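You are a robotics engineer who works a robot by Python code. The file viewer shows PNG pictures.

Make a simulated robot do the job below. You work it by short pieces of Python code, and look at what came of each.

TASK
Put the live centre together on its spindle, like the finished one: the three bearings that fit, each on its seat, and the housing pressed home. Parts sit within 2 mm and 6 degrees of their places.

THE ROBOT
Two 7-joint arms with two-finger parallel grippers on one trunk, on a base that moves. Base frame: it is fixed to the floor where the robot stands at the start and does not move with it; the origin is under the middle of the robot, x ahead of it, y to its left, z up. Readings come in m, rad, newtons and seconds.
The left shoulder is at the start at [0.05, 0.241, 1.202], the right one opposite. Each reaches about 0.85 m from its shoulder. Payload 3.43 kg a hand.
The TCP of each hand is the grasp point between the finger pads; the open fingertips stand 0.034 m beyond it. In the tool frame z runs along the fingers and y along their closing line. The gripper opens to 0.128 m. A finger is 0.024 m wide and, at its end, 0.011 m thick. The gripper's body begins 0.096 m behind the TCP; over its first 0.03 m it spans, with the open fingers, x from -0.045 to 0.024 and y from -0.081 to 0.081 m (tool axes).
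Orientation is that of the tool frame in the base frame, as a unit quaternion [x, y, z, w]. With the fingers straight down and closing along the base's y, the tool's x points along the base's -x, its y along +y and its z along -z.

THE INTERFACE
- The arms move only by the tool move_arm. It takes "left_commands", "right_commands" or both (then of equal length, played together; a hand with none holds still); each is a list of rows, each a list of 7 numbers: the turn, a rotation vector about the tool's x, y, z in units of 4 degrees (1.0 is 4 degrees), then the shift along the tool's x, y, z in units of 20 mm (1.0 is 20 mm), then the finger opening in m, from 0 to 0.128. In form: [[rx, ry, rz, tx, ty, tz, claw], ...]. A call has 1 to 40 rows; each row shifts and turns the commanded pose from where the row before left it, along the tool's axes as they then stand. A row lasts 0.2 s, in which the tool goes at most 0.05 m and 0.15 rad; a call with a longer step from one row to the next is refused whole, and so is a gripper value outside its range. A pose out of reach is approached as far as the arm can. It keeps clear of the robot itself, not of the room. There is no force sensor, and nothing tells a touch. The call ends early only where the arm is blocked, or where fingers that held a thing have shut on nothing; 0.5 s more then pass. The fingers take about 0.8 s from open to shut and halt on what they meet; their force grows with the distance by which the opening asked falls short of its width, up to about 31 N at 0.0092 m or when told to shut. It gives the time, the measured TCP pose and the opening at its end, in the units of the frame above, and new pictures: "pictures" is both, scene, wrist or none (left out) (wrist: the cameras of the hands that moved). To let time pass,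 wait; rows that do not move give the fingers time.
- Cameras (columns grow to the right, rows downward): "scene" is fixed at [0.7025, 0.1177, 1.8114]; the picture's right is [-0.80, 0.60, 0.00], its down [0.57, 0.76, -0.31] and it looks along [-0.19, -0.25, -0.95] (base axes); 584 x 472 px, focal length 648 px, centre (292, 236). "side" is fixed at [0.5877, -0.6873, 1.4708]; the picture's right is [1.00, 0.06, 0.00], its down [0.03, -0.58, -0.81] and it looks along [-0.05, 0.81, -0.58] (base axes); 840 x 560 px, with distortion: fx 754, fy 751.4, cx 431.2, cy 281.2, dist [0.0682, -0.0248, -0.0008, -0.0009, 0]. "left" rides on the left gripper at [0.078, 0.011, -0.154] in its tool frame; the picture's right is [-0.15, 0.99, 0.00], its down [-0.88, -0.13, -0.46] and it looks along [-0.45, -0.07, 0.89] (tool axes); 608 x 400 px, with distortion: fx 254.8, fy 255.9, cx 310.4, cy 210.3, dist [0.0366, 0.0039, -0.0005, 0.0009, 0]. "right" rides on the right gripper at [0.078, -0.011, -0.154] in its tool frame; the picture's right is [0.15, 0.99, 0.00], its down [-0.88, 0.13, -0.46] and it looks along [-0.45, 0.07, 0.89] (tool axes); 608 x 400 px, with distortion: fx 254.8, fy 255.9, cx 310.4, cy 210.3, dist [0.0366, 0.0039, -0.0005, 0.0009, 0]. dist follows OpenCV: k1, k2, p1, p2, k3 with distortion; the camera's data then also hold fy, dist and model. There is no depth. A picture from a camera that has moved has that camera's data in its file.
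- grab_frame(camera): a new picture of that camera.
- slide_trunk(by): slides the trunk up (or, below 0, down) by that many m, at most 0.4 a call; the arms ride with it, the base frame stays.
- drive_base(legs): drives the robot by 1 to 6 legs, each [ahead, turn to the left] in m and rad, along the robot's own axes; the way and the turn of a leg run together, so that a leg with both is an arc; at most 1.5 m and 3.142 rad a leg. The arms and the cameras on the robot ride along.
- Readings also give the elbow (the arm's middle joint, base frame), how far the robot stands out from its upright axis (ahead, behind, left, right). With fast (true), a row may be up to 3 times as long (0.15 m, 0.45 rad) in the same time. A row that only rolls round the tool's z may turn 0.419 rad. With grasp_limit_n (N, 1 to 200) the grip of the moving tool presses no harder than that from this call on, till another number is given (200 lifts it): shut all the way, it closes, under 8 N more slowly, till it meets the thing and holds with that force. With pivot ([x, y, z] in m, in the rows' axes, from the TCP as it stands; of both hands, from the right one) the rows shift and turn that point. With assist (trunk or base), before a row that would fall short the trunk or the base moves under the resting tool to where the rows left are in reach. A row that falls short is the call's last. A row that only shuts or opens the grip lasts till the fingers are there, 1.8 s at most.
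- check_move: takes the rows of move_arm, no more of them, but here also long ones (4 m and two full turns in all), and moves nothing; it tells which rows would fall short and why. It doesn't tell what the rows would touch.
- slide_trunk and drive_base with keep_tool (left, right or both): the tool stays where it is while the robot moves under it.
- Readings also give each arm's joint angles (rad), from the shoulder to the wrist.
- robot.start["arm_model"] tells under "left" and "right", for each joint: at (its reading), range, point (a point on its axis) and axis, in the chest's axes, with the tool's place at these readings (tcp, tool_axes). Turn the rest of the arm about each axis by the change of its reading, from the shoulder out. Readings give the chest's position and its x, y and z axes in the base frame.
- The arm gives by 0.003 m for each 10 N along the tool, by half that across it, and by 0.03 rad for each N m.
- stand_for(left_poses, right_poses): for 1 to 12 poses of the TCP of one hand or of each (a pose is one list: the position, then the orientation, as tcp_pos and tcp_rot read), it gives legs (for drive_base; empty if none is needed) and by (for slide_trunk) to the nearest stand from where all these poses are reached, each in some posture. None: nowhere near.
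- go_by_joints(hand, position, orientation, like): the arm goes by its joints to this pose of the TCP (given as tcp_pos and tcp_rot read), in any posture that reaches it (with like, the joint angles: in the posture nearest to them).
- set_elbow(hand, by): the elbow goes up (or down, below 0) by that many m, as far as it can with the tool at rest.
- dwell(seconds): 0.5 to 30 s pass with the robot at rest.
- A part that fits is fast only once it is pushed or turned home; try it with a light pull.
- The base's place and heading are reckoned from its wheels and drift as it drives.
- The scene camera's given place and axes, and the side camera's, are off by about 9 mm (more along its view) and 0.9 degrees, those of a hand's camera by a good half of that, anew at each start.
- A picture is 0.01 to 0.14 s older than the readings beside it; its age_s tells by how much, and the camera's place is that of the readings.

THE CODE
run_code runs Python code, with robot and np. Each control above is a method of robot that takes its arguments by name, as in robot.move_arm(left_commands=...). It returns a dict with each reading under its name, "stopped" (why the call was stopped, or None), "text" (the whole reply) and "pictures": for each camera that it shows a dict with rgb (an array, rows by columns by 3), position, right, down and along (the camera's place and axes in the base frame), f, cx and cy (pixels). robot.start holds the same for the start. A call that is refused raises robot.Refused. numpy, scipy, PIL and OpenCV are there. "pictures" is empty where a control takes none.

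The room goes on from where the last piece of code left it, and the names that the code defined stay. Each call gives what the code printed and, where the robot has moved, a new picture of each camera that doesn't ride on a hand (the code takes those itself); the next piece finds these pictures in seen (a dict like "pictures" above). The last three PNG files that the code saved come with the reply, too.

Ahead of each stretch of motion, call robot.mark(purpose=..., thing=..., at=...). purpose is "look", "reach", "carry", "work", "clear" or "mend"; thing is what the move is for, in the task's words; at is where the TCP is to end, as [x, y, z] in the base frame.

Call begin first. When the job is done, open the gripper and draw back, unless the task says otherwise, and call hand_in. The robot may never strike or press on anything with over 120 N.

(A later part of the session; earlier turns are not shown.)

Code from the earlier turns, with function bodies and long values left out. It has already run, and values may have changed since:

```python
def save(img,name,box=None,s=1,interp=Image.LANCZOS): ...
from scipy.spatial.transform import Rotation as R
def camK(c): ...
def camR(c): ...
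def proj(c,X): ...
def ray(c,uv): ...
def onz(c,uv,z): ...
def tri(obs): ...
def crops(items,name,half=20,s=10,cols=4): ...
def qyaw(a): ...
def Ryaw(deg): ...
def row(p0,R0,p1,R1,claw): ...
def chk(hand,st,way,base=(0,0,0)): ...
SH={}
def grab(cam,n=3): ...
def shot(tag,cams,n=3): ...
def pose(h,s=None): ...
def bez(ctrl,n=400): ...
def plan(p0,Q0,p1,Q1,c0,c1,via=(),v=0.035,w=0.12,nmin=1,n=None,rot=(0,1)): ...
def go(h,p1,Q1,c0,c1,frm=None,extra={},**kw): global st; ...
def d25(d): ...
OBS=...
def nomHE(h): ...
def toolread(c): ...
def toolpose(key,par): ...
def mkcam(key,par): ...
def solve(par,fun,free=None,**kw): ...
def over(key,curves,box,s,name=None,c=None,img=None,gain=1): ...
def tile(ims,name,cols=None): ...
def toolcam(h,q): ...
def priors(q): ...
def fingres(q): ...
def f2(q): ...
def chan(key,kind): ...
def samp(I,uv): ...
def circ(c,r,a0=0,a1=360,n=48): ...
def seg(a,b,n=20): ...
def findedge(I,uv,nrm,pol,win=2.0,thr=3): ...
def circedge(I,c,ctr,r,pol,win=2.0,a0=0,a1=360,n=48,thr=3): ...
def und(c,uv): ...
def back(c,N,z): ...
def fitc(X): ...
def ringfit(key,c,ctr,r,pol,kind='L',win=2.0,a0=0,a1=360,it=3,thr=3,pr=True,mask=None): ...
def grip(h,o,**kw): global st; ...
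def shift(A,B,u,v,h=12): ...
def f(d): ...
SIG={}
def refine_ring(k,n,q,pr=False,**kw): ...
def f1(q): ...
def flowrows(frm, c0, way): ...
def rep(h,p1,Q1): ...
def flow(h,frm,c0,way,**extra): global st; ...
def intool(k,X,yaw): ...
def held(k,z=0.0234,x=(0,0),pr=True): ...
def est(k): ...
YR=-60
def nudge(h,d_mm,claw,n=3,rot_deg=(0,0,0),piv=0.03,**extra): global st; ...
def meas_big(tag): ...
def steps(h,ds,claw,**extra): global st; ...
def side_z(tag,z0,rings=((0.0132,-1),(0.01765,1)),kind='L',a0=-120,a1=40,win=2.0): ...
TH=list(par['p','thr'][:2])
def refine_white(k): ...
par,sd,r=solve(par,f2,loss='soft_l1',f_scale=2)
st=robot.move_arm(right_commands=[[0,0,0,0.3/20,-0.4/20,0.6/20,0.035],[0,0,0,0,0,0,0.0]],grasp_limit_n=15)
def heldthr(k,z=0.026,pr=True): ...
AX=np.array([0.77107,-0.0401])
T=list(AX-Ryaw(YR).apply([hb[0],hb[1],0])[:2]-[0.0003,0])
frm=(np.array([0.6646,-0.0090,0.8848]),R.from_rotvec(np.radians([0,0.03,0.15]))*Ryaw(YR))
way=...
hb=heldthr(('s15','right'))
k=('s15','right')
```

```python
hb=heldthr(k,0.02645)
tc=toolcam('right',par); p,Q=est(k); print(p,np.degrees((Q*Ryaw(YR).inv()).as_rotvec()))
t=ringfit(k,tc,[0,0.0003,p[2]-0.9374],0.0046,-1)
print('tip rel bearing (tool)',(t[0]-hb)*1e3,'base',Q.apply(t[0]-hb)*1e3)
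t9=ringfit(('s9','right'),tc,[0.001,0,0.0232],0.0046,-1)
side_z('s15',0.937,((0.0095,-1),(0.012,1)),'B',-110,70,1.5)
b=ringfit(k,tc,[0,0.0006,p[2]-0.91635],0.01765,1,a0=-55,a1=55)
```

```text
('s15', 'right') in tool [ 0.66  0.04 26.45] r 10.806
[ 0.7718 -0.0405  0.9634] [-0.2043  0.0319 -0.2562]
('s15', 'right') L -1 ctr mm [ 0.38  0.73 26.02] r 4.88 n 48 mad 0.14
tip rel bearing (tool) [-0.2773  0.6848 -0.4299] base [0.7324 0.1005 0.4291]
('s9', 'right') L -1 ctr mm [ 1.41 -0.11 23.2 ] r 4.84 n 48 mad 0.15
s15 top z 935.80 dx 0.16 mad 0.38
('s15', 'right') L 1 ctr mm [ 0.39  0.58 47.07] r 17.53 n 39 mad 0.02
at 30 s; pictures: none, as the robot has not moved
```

```python
z0=est(k)[0][2]
robot.mark(purpose='work',thing='middle bearing',at=T+[0.9515])
steps('right',[[0.35,0.2,-1.5],[0,0,-2],[0,0,-2.5]],0)
shot('s16',['right','side']); hb2=heldthr(('s16','right'),0.02645); z1=est(('s16','right'))[0][2]; print(z0-z1)
if z0-z1>0.0048 and abs(hb2[0]-hb[0])<0.0004:
    steps('right',[[0,0,-2.5],[0,0,-3],[0,0,-2.3]],0)
    shot('s17',['right','side']); heldthr(('s17','right'),0.02645); print(est(('s17','right'))[0])
ims=[]
for t_ in('s16','s17'):
    if (t_,'right') in SH: ims+=[over((t_,'right'),[],(270,160,340,230),9,c=tc),over((t_,'side'),[],(600,325,670,395),9)]
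tile(ims,'b.png',2)
```

```text
right stopped: None | t 31.2 pos [ 0.7725 -0.0404  0.957 ] err mm [ 0.8 -0.5 -0.4] rot err deg [0. 0. 0.] open 0.0269 chest [0.2395, 0.0006, 1.1995] joints [1.583, 0.202, -1.613, 1.223, -1.548, 1.541, -1.072]
('s16', 'right') in tool [ 0.64  0.07 26.45] r 10.837
0.006165885965036644
right stopped: None | t 32.1 pos [ 0.772  -0.0402  0.9523] err mm [-0.5  0.2  3.1] rot err deg [-0.06 -0.1   0.  ] open 0.0269 chest [0.2396, -0.0002, 1.1983] joints [1.574, 0.201, -1.616, 1.22, -1.553, 1.532, -1.073]
('s17', 'right') in tool [ 0.51  0.02 26.45] r 10.765
[ 0.7722 -0.0403  0.9517]
at 32 s; pictures: scene, side, b.png
```

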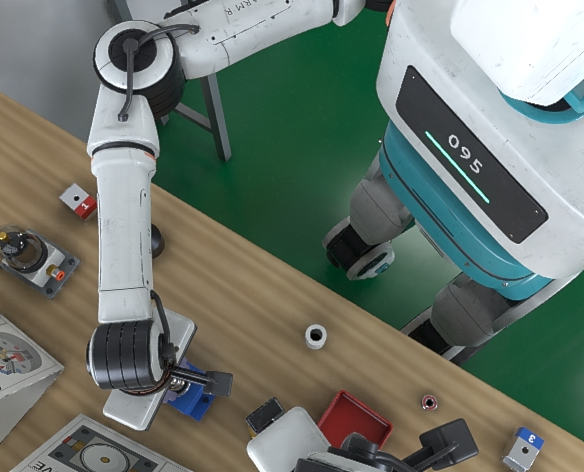

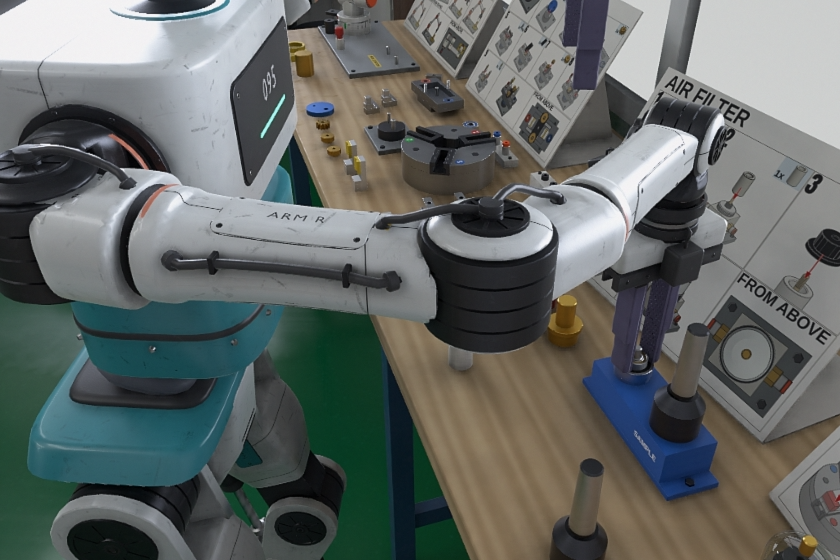

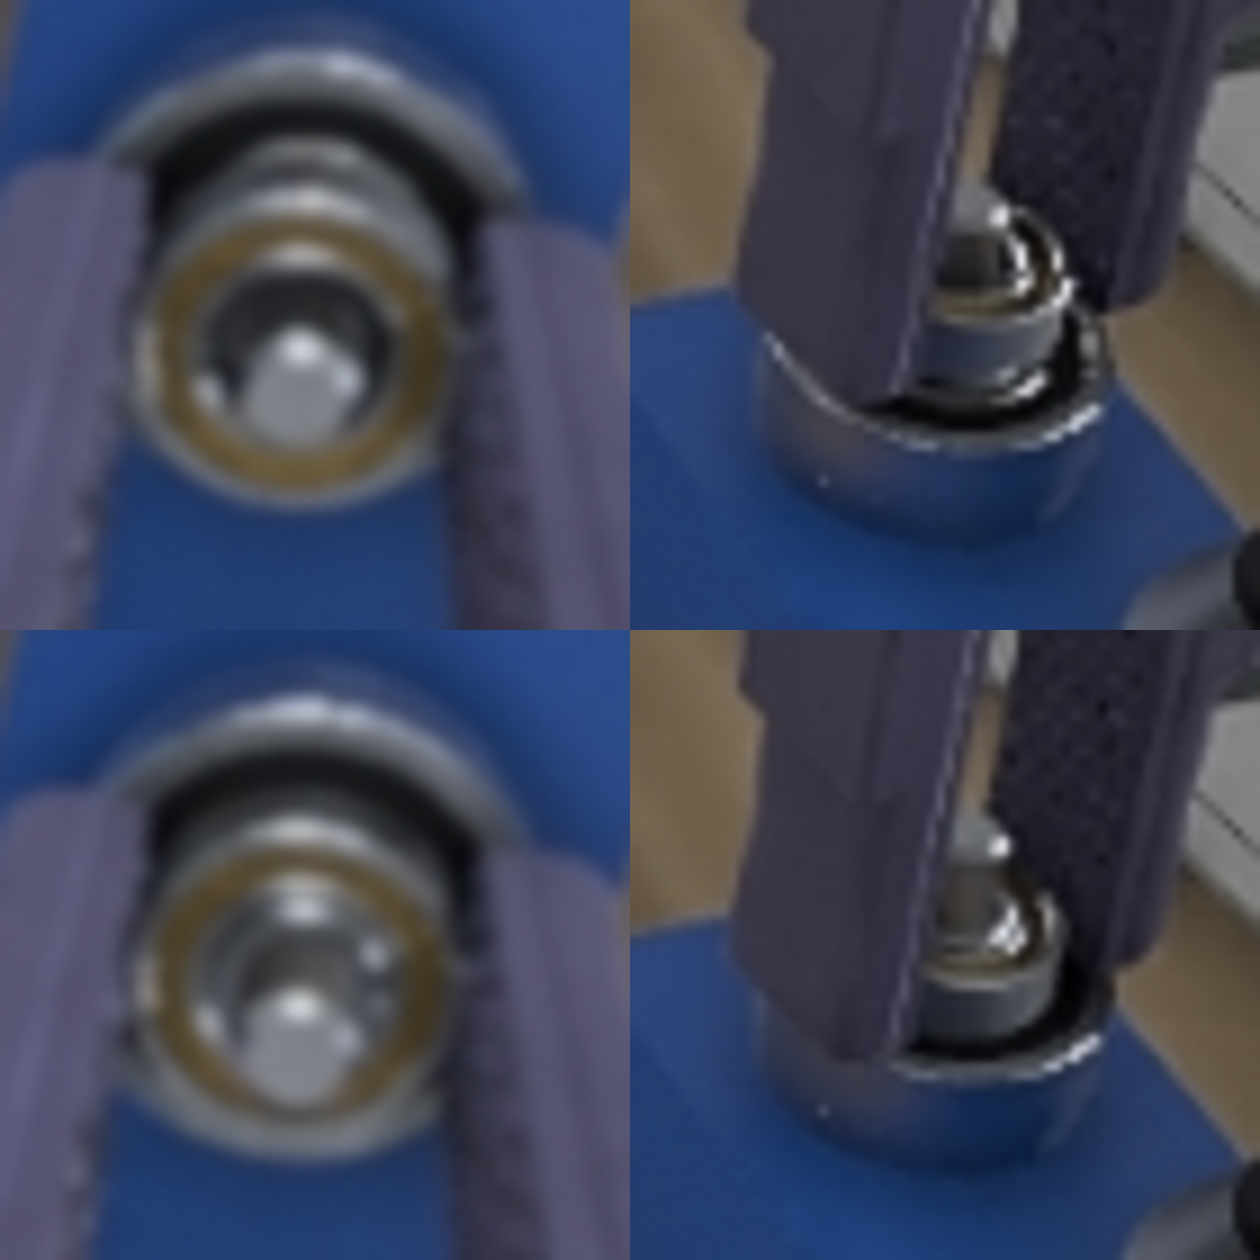

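```python
ZT=par['p','big2'][2]-0.012
def hous(xy,z0,prof=((0.026,0),(0.026,0.036),(0.014,0.049),(0.012,0.053),(0.0098,0.1293)),n=40): return [circ([xy[0],xy[1],z0+h],r,n=n) for r,h in prof]
print(ZT,par['p','htop'],par['p','satop'])
H=par['p','htop'][:2]; SA=par['p','satop'][:2]; zs=par['p','satop'][2]-0.1293
tile([over(('s0','side'),hous(SA,zs),(635,315,725,450),5.5),over(('s2','right'),hous(SA,zs),(425,230,535,350),4.5),over(('s9','right'),hous(H,ZT),(90,230,180,310),5.5),over(('s1','left'),hous(H,ZT),(35,120,125,200),5.5),over(('s0','scene'),hous(H,ZT),(110,195,180,275),7),over(('s2','right'),hous(H,ZT),(275,260,345,330),7)],'a.png',3)
RD=list(par['p','red'][:2])
for y in(0,-20,20,45): print(y,chk('left',st,[([0.55,0.19,1.08],y/2),(RD+[0.96],y),(RD+[0.885],y)])['text'])
```

```text
0.849621166170768 [ 0.6932 -0.2485  0.979 ] [ 0.801  -0.1188  1.0292]
0 left hand would fall short: row 2, 3 (row 2: joint 4 at its end (1 is at the shoulder); short by 0.016 m and 0.0 rad; another posture of the arm reaches the last pose; with assist the robot looks for a place from which the rows are in reach)
-20 left hand would fall short: row 2, 3 (row 2: joint 4 at its end (1 is at the shoulder); short by 0.016 m and 0.017 rad; another posture of the arm reaches the last pose; with assist the robot looks for a place from which the rows are in reach)
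20 left hand would fall short: row 2, 3 (row 2: joint 4 at its end (1 is at the shoulder); short by 0.016 m and 0.017 rad; another posture of the arm reaches the last pose; with assist the robot looks for a place from which the rows are in reach)
45 left hand would fall short: row 2 (row 2: joint 4 at its end (1 is at the shoulder); short by 0.016 m and 0.052 rad; another posture of the arm reaches the last pose; with assist the robot looks for a place from which the rows are in reach)
at 32 s; pictures: scene, side, a.png
```

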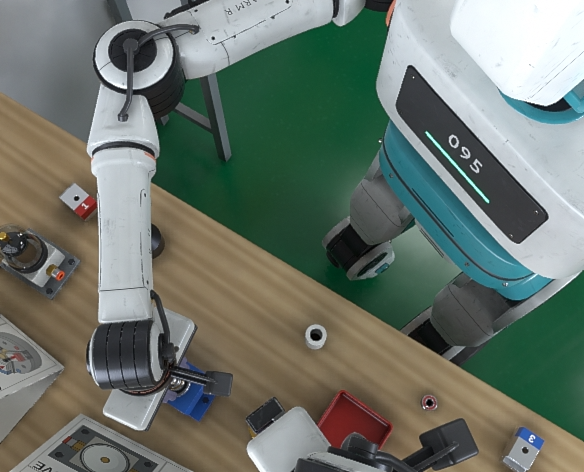

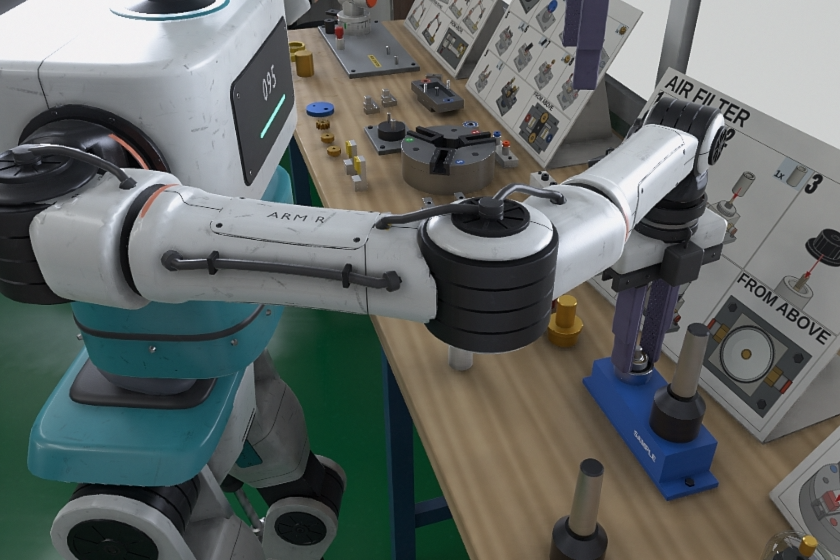

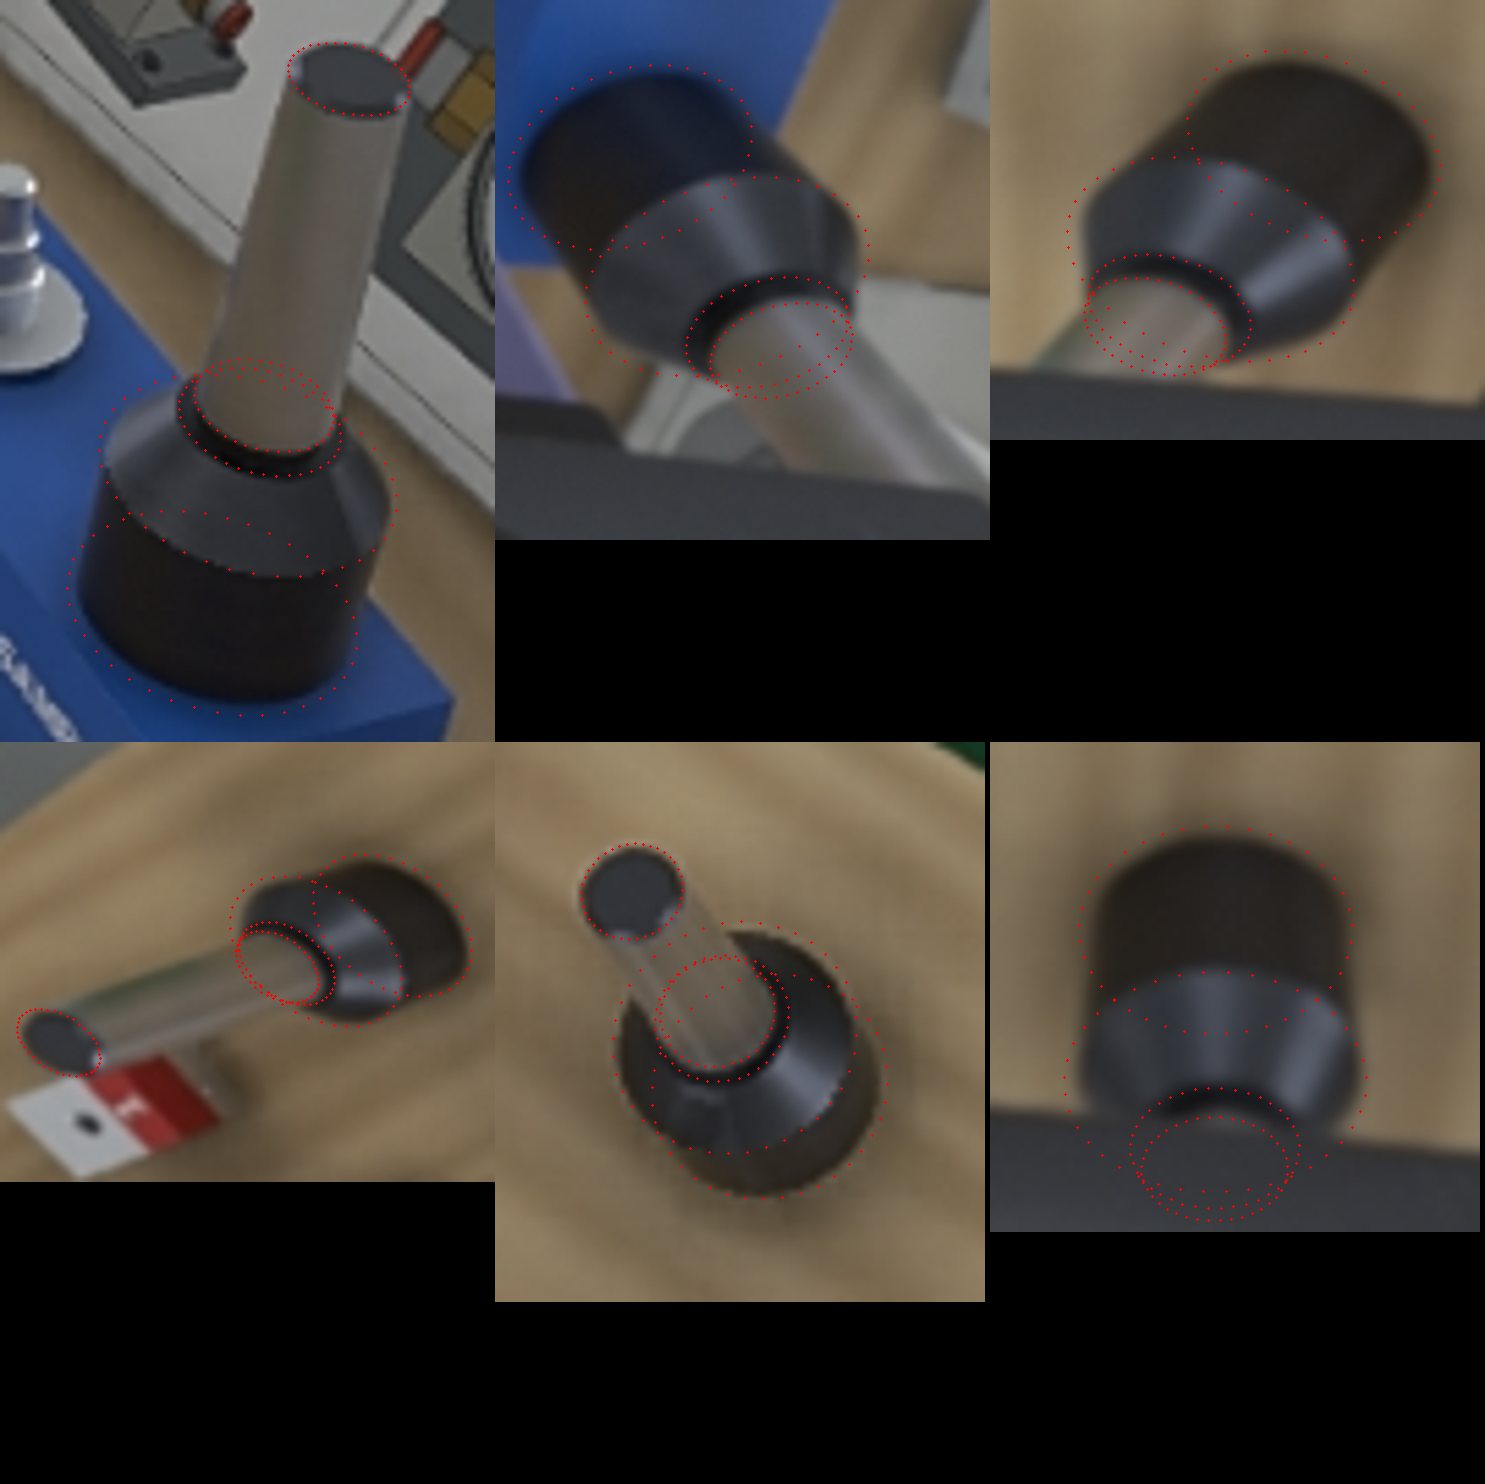

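```python
def chk2(wr,wl):
    out={}
    for hand,way in(('right',wr),('left',wl)):
        p,Q=pose(hand); rows=[]
        for x,y in way:
            rows.append([float(a) for a in row(p,Q,np.array(x),Ryaw(y),0.04 if hand=='right' else 0.128)]); p,Q=np.array(x),Ryaw(y)
        out[hand+'_commands']=rows
    return robot.check_move(**out)['text']
for LP in([0.70,0.40,1.25],[0.70,0.34,1.25]):
  for y in(-60,-90,-120):
    print(LP,y,chk2([([0.771,-0.04,0.99],YR),([0.64,0.08,0.99],(YR+y)/2),(RD+[0.96],y),(RD+[0.885],y)],[(LP,0)]*4))
print(st['text'])
cS=mkcam(('s0','scene'),par); cD=mkcam(('s0','side'),par)
save(SH['s13','scene']['rgb'],'a.png',(300,0,584,472),3)
save(SH['s13','side']['rgb'],'b.png',(100,0,400,450),3)
```

```text
[0.7, 0.4, 1.25] -60 right hand would fall short: row 3, 4 (row 3: the arm would meet the robot's body; short by 0.035 m and 0.0 rad; no clear posture reaches the last pose from here; it does with the tool turned by [0.227, 0.14, 0.0] rad about the base axes; with assist the robot looks for a place from which the rows are in reach)
[0.7, 0.4, 1.25] -90 right hand would fall short: row 3, 4 (row 3: the arm would meet the robot's body; short by 0.035 m and 0.052 rad; no clear posture reaches the last pose from here; it does with the tool turned by [0.192, 0.192, 0.0] rad about the base axes; with assist the robot looks for a place from which the rows are in reach)
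[0.7, 0.4, 1.25] -120 right hand would fall short: row 3, 4 (row 3: the arm would meet the robot's body; short by 0.036 m and 0.105 rad; no clear posture reaches the last pose from here; it does with the tool turned by [0.122, 0.227, 0.0] rad about the base axes; with assist the robot looks for a place from which the rows are in reach)
[0.7, 0.34, 1.25] -60 right hand would fall short: row 3, 4 (row 3: the arm would meet the robot's body; short by 0.036 m and 0.0 rad; no clear posture reaches the last pose from here; it does with the tool turned by [0.227, 0.14, 0.0] rad about the base axes; with assist the robot looks for a place from which the rows are in reach)
[0.7, 0.34, 1.25] -90 right hand would fall short: row 3, 4 (row 3: the arm would meet the robot's body; short by 0.036 m and 0.052 rad; no clear posture reaches the last pose from here; it does with the tool turned by [0.192, 0.192, 0.0] rad about the base axes; with assist the robot looks for a place from which the rows are in reach)
[0.7, 0.34, 1.25] -120 right hand would fall short: row 3, 4 (row 3: the arm would meet the robot's body; short by 0.036 m and 0.105 rad; no clear posture reaches the last pose from here; it does with the tool turned by [0.122, 0.227, 0.0] rad about the base axes; with assist the robot looks for a place from which the rows are in reach)
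t: 32.1
left_tcp_pos: [0.699, 0.1664, 1.2152]
left_tcp_rot: [-0.001, 1.0, 0.0, 0.0]
left_opening: 0.1282
left_joint angles: [2.164, 0.546, -1.637, 1.435, -1.091, 1.871, -2.196]
left_elbow: [0.5163, 0.3814, 1.3529]
right_tcp_pos: [0.772, -0.0402, 0.9523]
right_tcp_rot: [0.502, 0.865, -0.001, 0.002]
right_opening: 0.0269
right_joint angles: [1.574, 0.201, -1.616, 1.22, -1.553, 1.532, -1.073]
right_elbow: [0.5968, -0.286, 1.1994]
right joints allow a turn about the tool's z of: [4.014, -1.92]
trunk travel left (down, up): [-0.374, 0.027]
robot x, y, heading: [0.2403, 0.0019, -0.004]
stands out: [0.6, 0.28, 0.449, 0.346]
chest position: [0.2396, -0.0002, 1.1983]
chest axes: [[1.0, -0.0015, 0.0007], [0.0015, 1.0, 0.0001], [-0.0007, -0.0001, 1.0]]
at 32 s; pictures: scene, side, a.png, b.png
```

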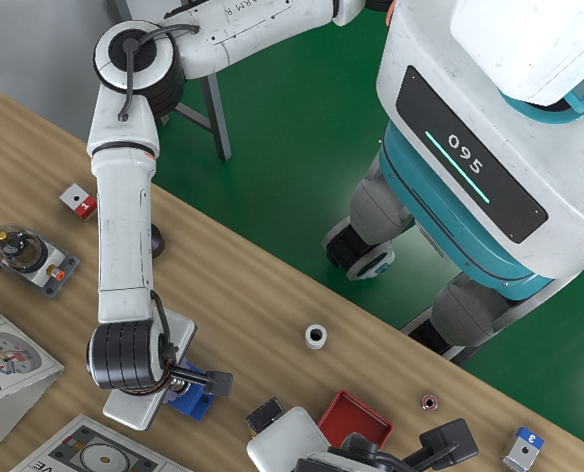

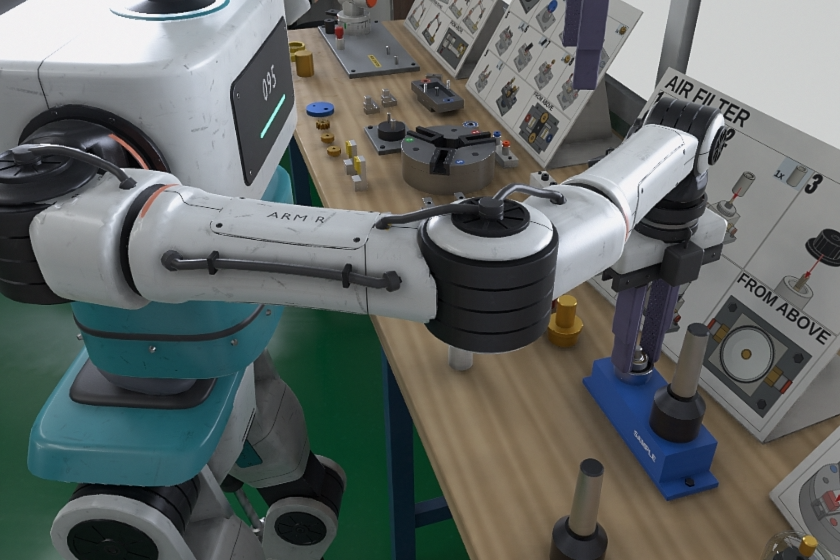

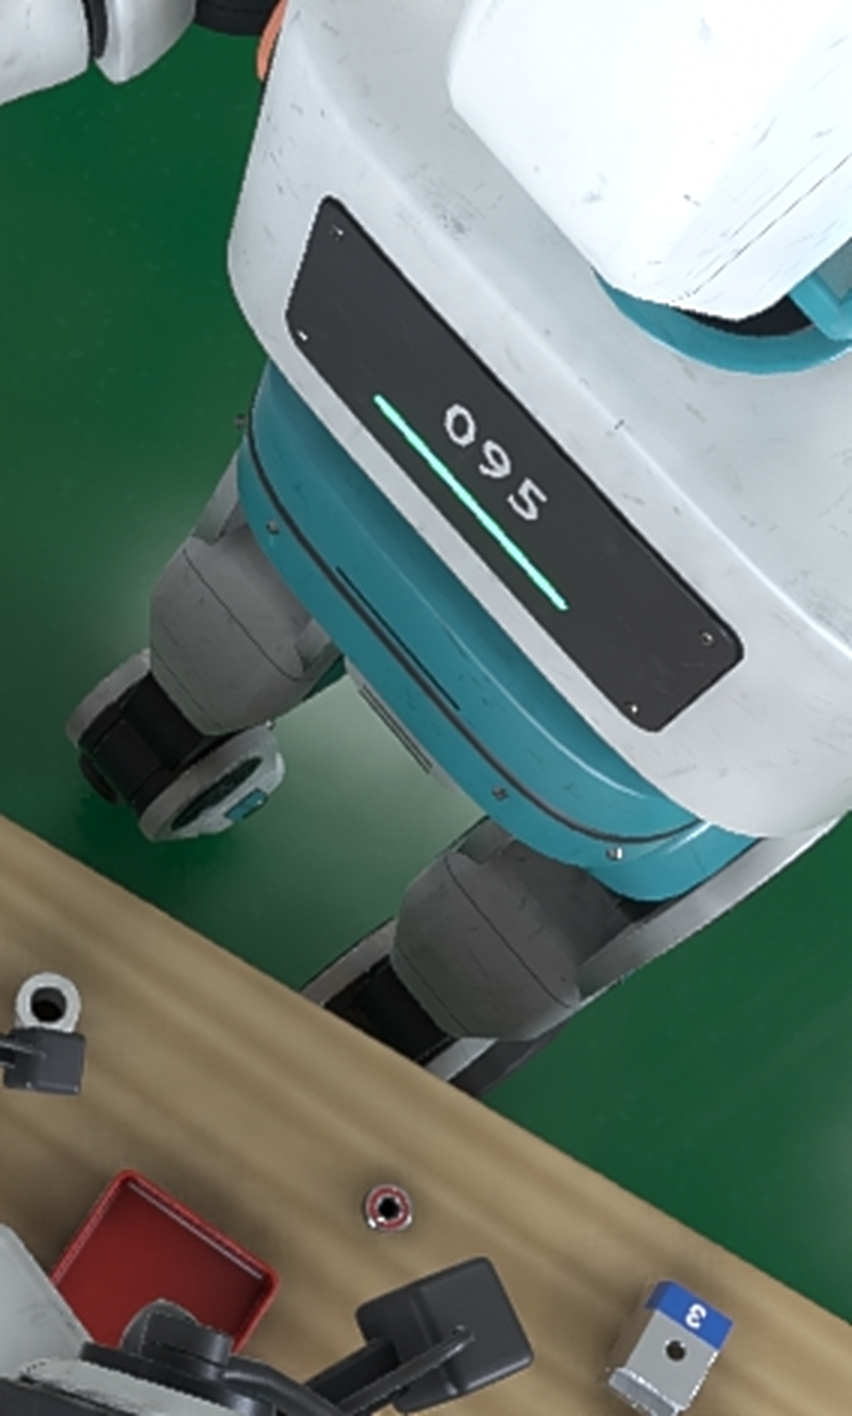

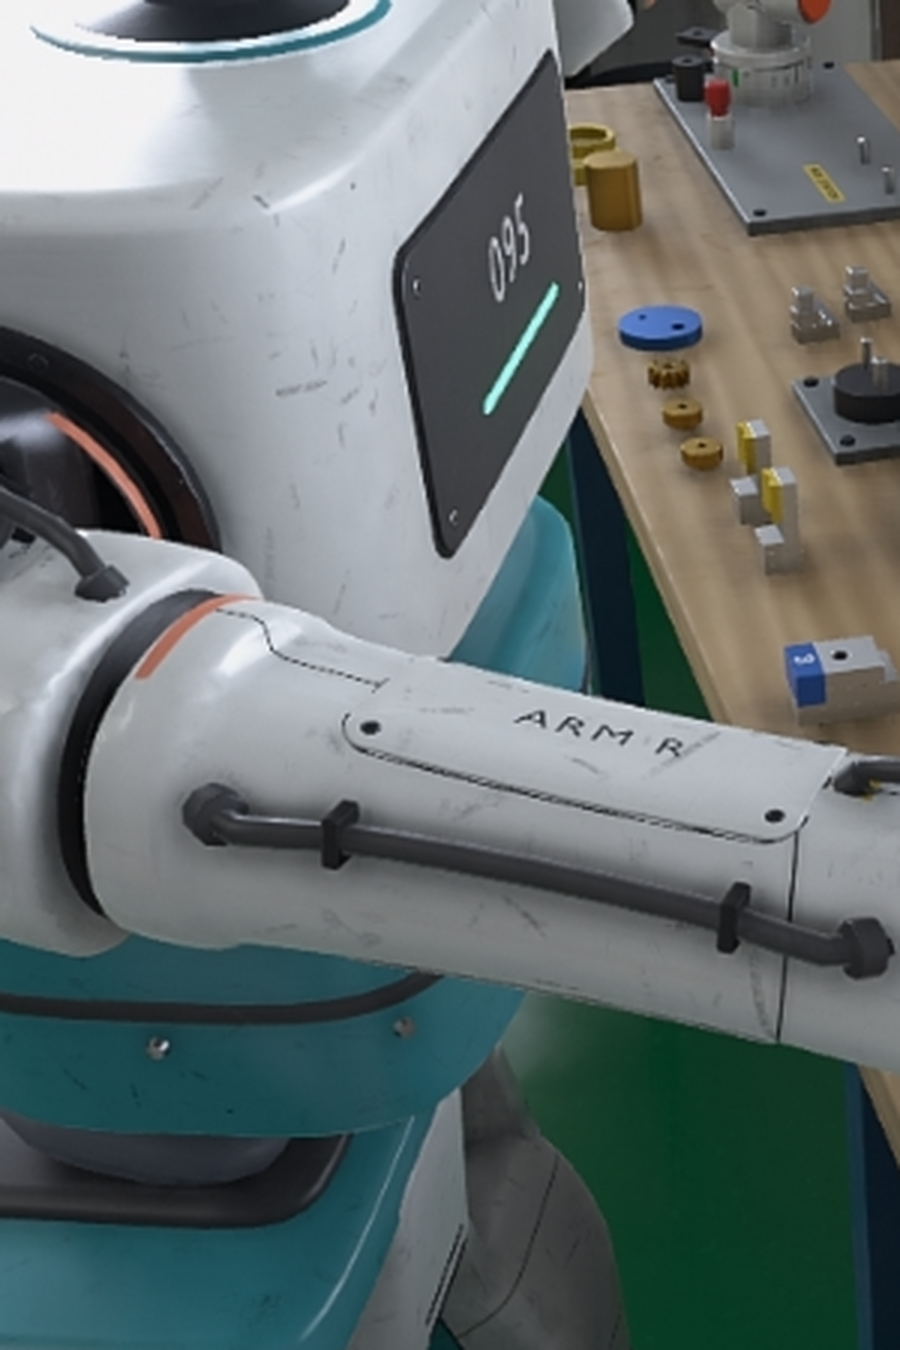

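```python
robot.mark(purpose='clear',thing='middle bearing',at=[0.771,-0.0405,0.99])
st=robot.move_arm(right_commands=[[0,0,0,0,0,-2.4/20,0.0],[0,0,0,0,0,0,0.042]]); rep('right',[0.7715,-0.0405,0.952],Ryaw(YR))
frm=(np.array([0.7717,-0.0405,0.9520]),R.from_rotvec(np.radians([-0.1,0.0,-0.1]))*Ryaw(YR))
H=list(par['p','htop'][:2])
way=[(2,[0.770,-0.041,0.982],Ryaw(YR),0.042),(5,[0.718,-0.095,1.022],Ryaw(YR),0.042),(9,[0.696,-0.228,1.03],Ryaw(YR),0.042),(11,[H[0],H[1]+0.0007,1.018],Ryaw(YR),0.042),(13,H+[0.98],Ryaw(YR),0.042),(16,H+[0.9396],Ryaw(YR),0.042)]
print(flowrows(frm,0.042,way)[1])
robot.mark(purpose='reach',thing='housing',at=H+[0.9396])
flow('right',frm,0.042,way)
shot('s18',['right','side','scene','left'])
save(SH['s18','right']['rgb'],'a.png',None,2.5)
tile([over(('s18','scene'),[],(141,346,211,416),9,c=tc),over(('s18','left'),[],(175,150,245,220),9,c=tc)],'b.png')
def RL(yaw,lean): return R.from_euler('z',np.radians(yaw))*R.from_euler('y',np.radians(lean))*Ryaw(0)
frmL=pose('left'); print(frmL[0])
for yaw in(0,-13):
  for lean in(0,2,3):
    way=[(4,[0.63,0.175,1.125],RL(yaw/3,3),0.09),(9,[0.52,0.191,0.985],RL(yaw,6),0.045),(12,RD+[0.93],RL(yaw,6),0.04),(16,RD+[0.8856],RL(yaw,lean),0.04)]
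    rows,path=flowrows(frmL,0.128,way); print(yaw,lean,path[:,-2].max(),robot.check_move(left_commands=rows)['text'])
```

```text
right stopped: None | t 33.1 pos [ 0.7713 -0.0409  0.9517] err mm [-0.2 -0.4 -0.3] rot err deg [-0.16 -0.04 -0.26] open 0.0418 chest [0.2395, 0.0008, 1.1989] joints [1.576, 0.208, -1.616, 1.227, -1.553, 1.532, -1.072]
[[  0.7712  -0.0406   0.9635 -60.05     0.042    0.0115   0.0012]
 [  0.77    -0.041    0.982  -60.       0.042    0.0186   0.0012]
 [  0.7577  -0.0501   0.9979 -60.       0.042    0.022    0.    ]
 [  0.7349  -0.0709   1.0132 -60.       0.042    0.0344   0.    ]
 [  0.718   -0.095    1.022  -60.       0.042    0.0308   0.    ]
 [  0.7101  -0.126    1.0253 -60.       0.042    0.0322   0.    ]
 [  0.7038  -0.1658   1.0278 -60.       0.042    0.0404   0.    ]
 [  0.699   -0.2034   1.0294 -60.       0.042    0.038    0.    ]
 [  0.696   -0.228    1.03   -60.       0.042    0.0247   0.    ]
 [  0.6941  -0.2413   1.0263 -60.       0.042    0.014    0.    ]
 [  0.6932  -0.2478   1.018  -60.       0.042    0.0105   0.    ]
 [  0.6932  -0.2483   1.0007 -60.       0.042    0.0173   0.    ]
 [  0.6932  -0.2485   0.98   -60.       0.042    0.0207   0.    ]
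 [  0.6932  -0.2485   0.9624 -60.       0.042    0.0176   0.    ]
 [  0.6932  -0.2485   0.9465 -60.       0.042    0.0159   0.    ]
 [  0.6932  -0.2485   0.9396 -60.       0.042    0.0069   0.    ]]
right stopped: None | t 36.6 pos [ 0.6933 -0.2467  0.94  ] err mm [0.1 1.8 0.4] rot err deg [-0.16 -0.04 -0.26] open 0.0418 chest [0.2395, 0.0012, 1.2039] joints [1.552, 0.904, -1.628, 1.826, -1.604, 1.506, -1.169]
[0.6993 0.1647 1.2147]
0 0 0.04002228113910894 every row is in reach
0 2 0.04002228113910894 every row is in reach
0 3 0.04002228113910894 every row is in reach
-13 0 0.040022281139108946 every row is in reach
-13 2 0.040022281139108946 every row is in reach
-13 3 0.040022281139108946 every row is in reach
at 37 s; pictures: scene, side, a.png, b.png
```

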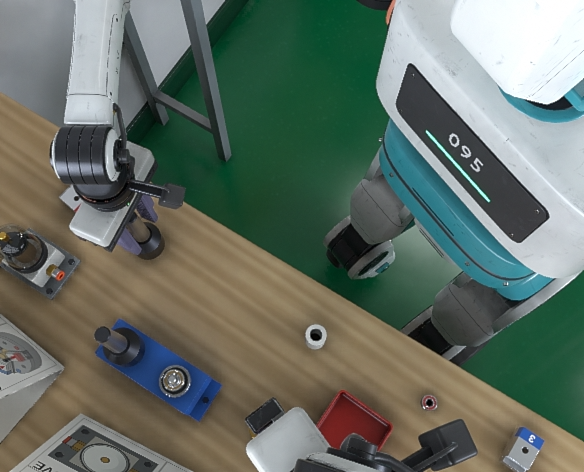

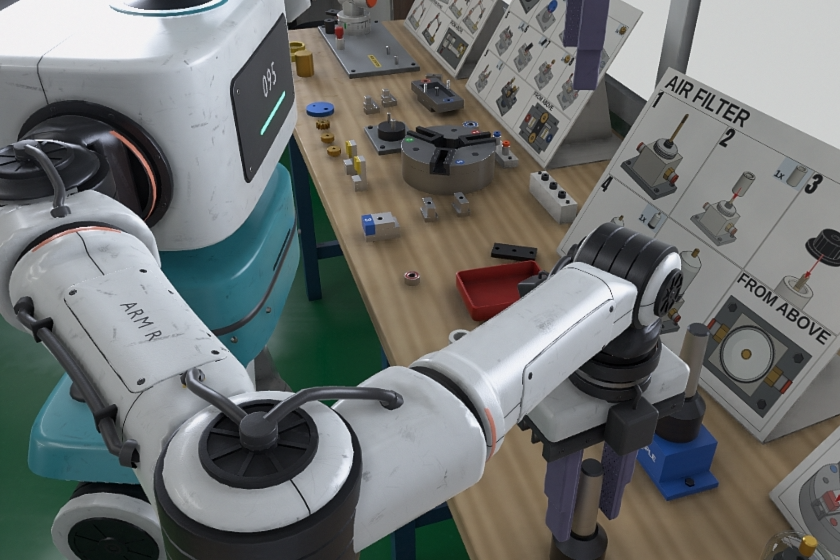

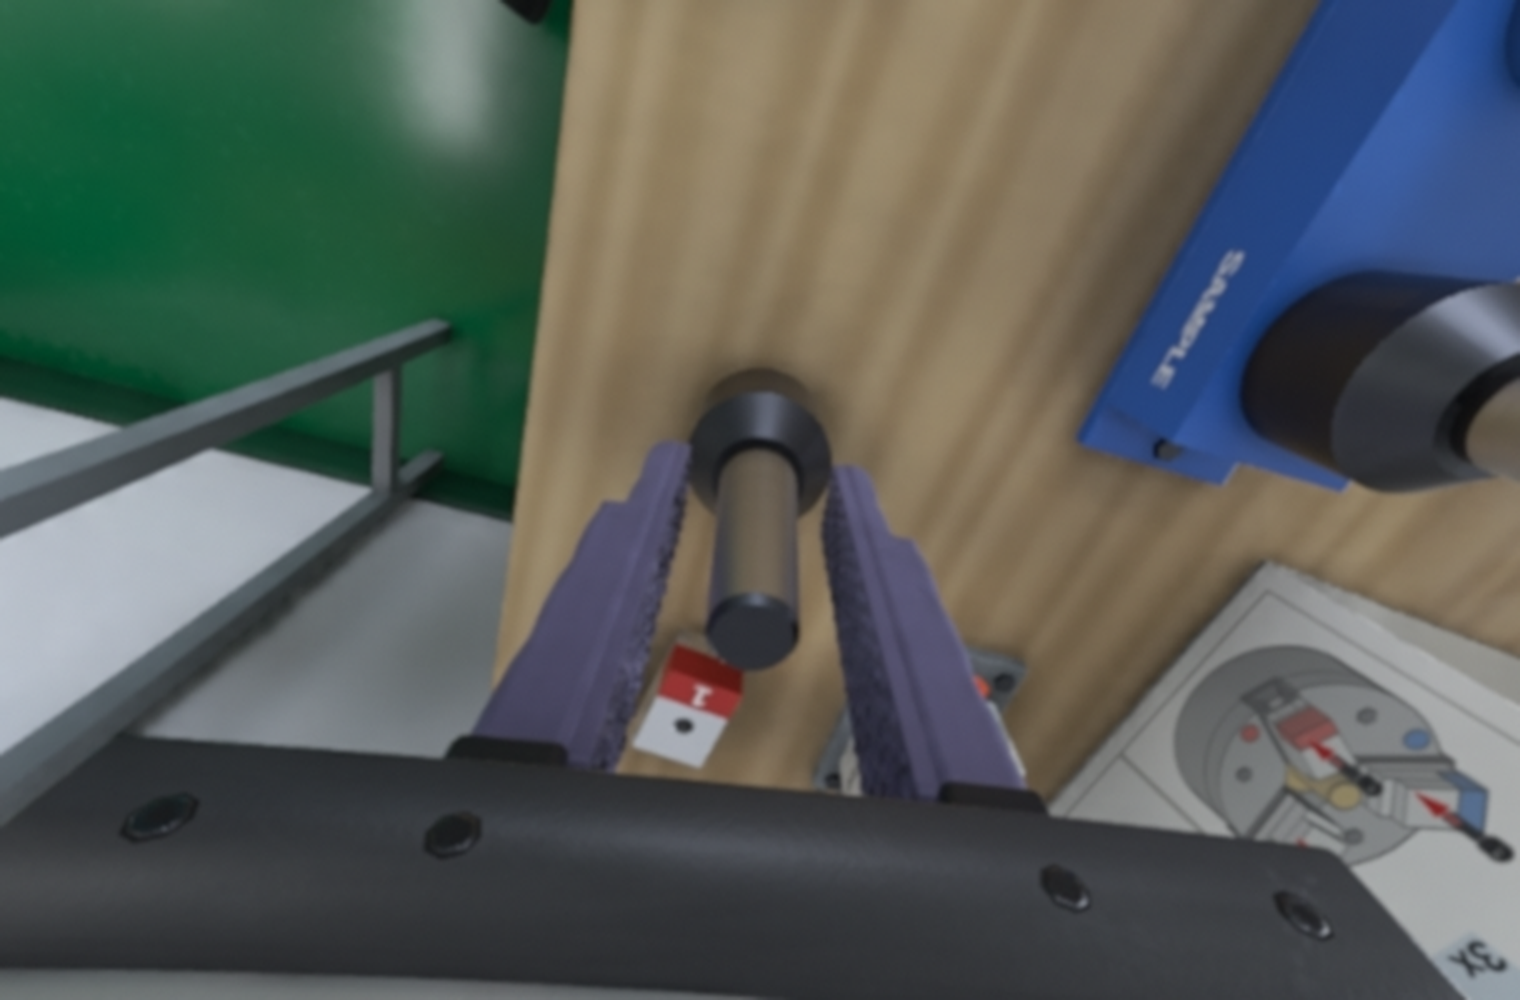

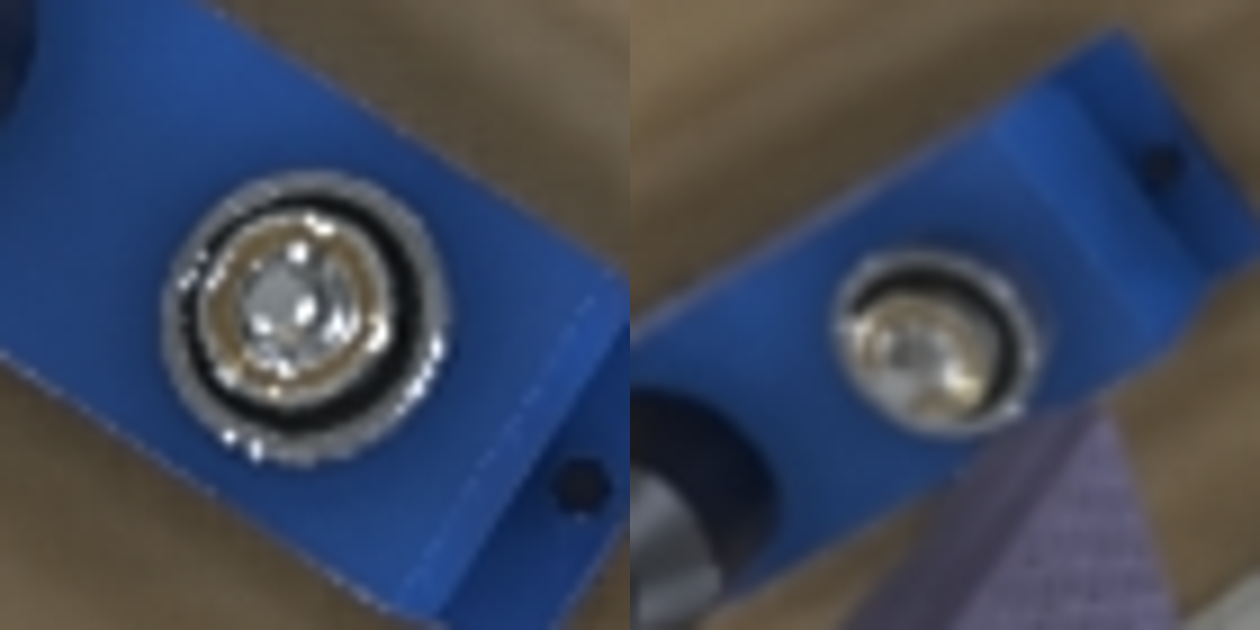

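```python
frmL=est(('s18','left')); print(frmL[0],np.degrees((frmL[1]*Ryaw(0).inv()).as_rotvec()))
LEAN=1.5
way=[(4,[0.63,0.175,1.125],RL(0,3),0.09),(9,[0.52,0.191,0.985],RL(0,6),0.045),(12,RD+[0.93],RL(0,5.5),0.04),(16,RD+[0.887],RL(0,LEAN),0.04)]
robot.mark(purpose='reach',thing='small bearing',at=RD+[0.885])
flow('left',frmL,0.128,way)
shot('s19',['left','side','right'])
save(SH['s19','left']['rgb'],'a.png',None,2.5)
tile([over(('s19','left'),[],(265,160,355,240),8,c=tc),over(('s19','side'),[],(370,225,460,305),8,c=tc)],'b.png')
```

```text
[0.6998 0.1649 1.2155] [-0.0231  0.0115  0.0465]
left stopped: None | t 40.1 pos [0.5036 0.1951 0.8853] err mm [ 0.2  2.5 -1.7] rot err deg [ 0.23 -0.01 -0.12] open 0.0392 chest [0.2391, -0.0005, 1.2026] joints [1.688, 0.92, -2.07, 2.47, -1.824, 1.269, -1.574]
at 40 s; pictures: scene, side, a.png, b.png
```

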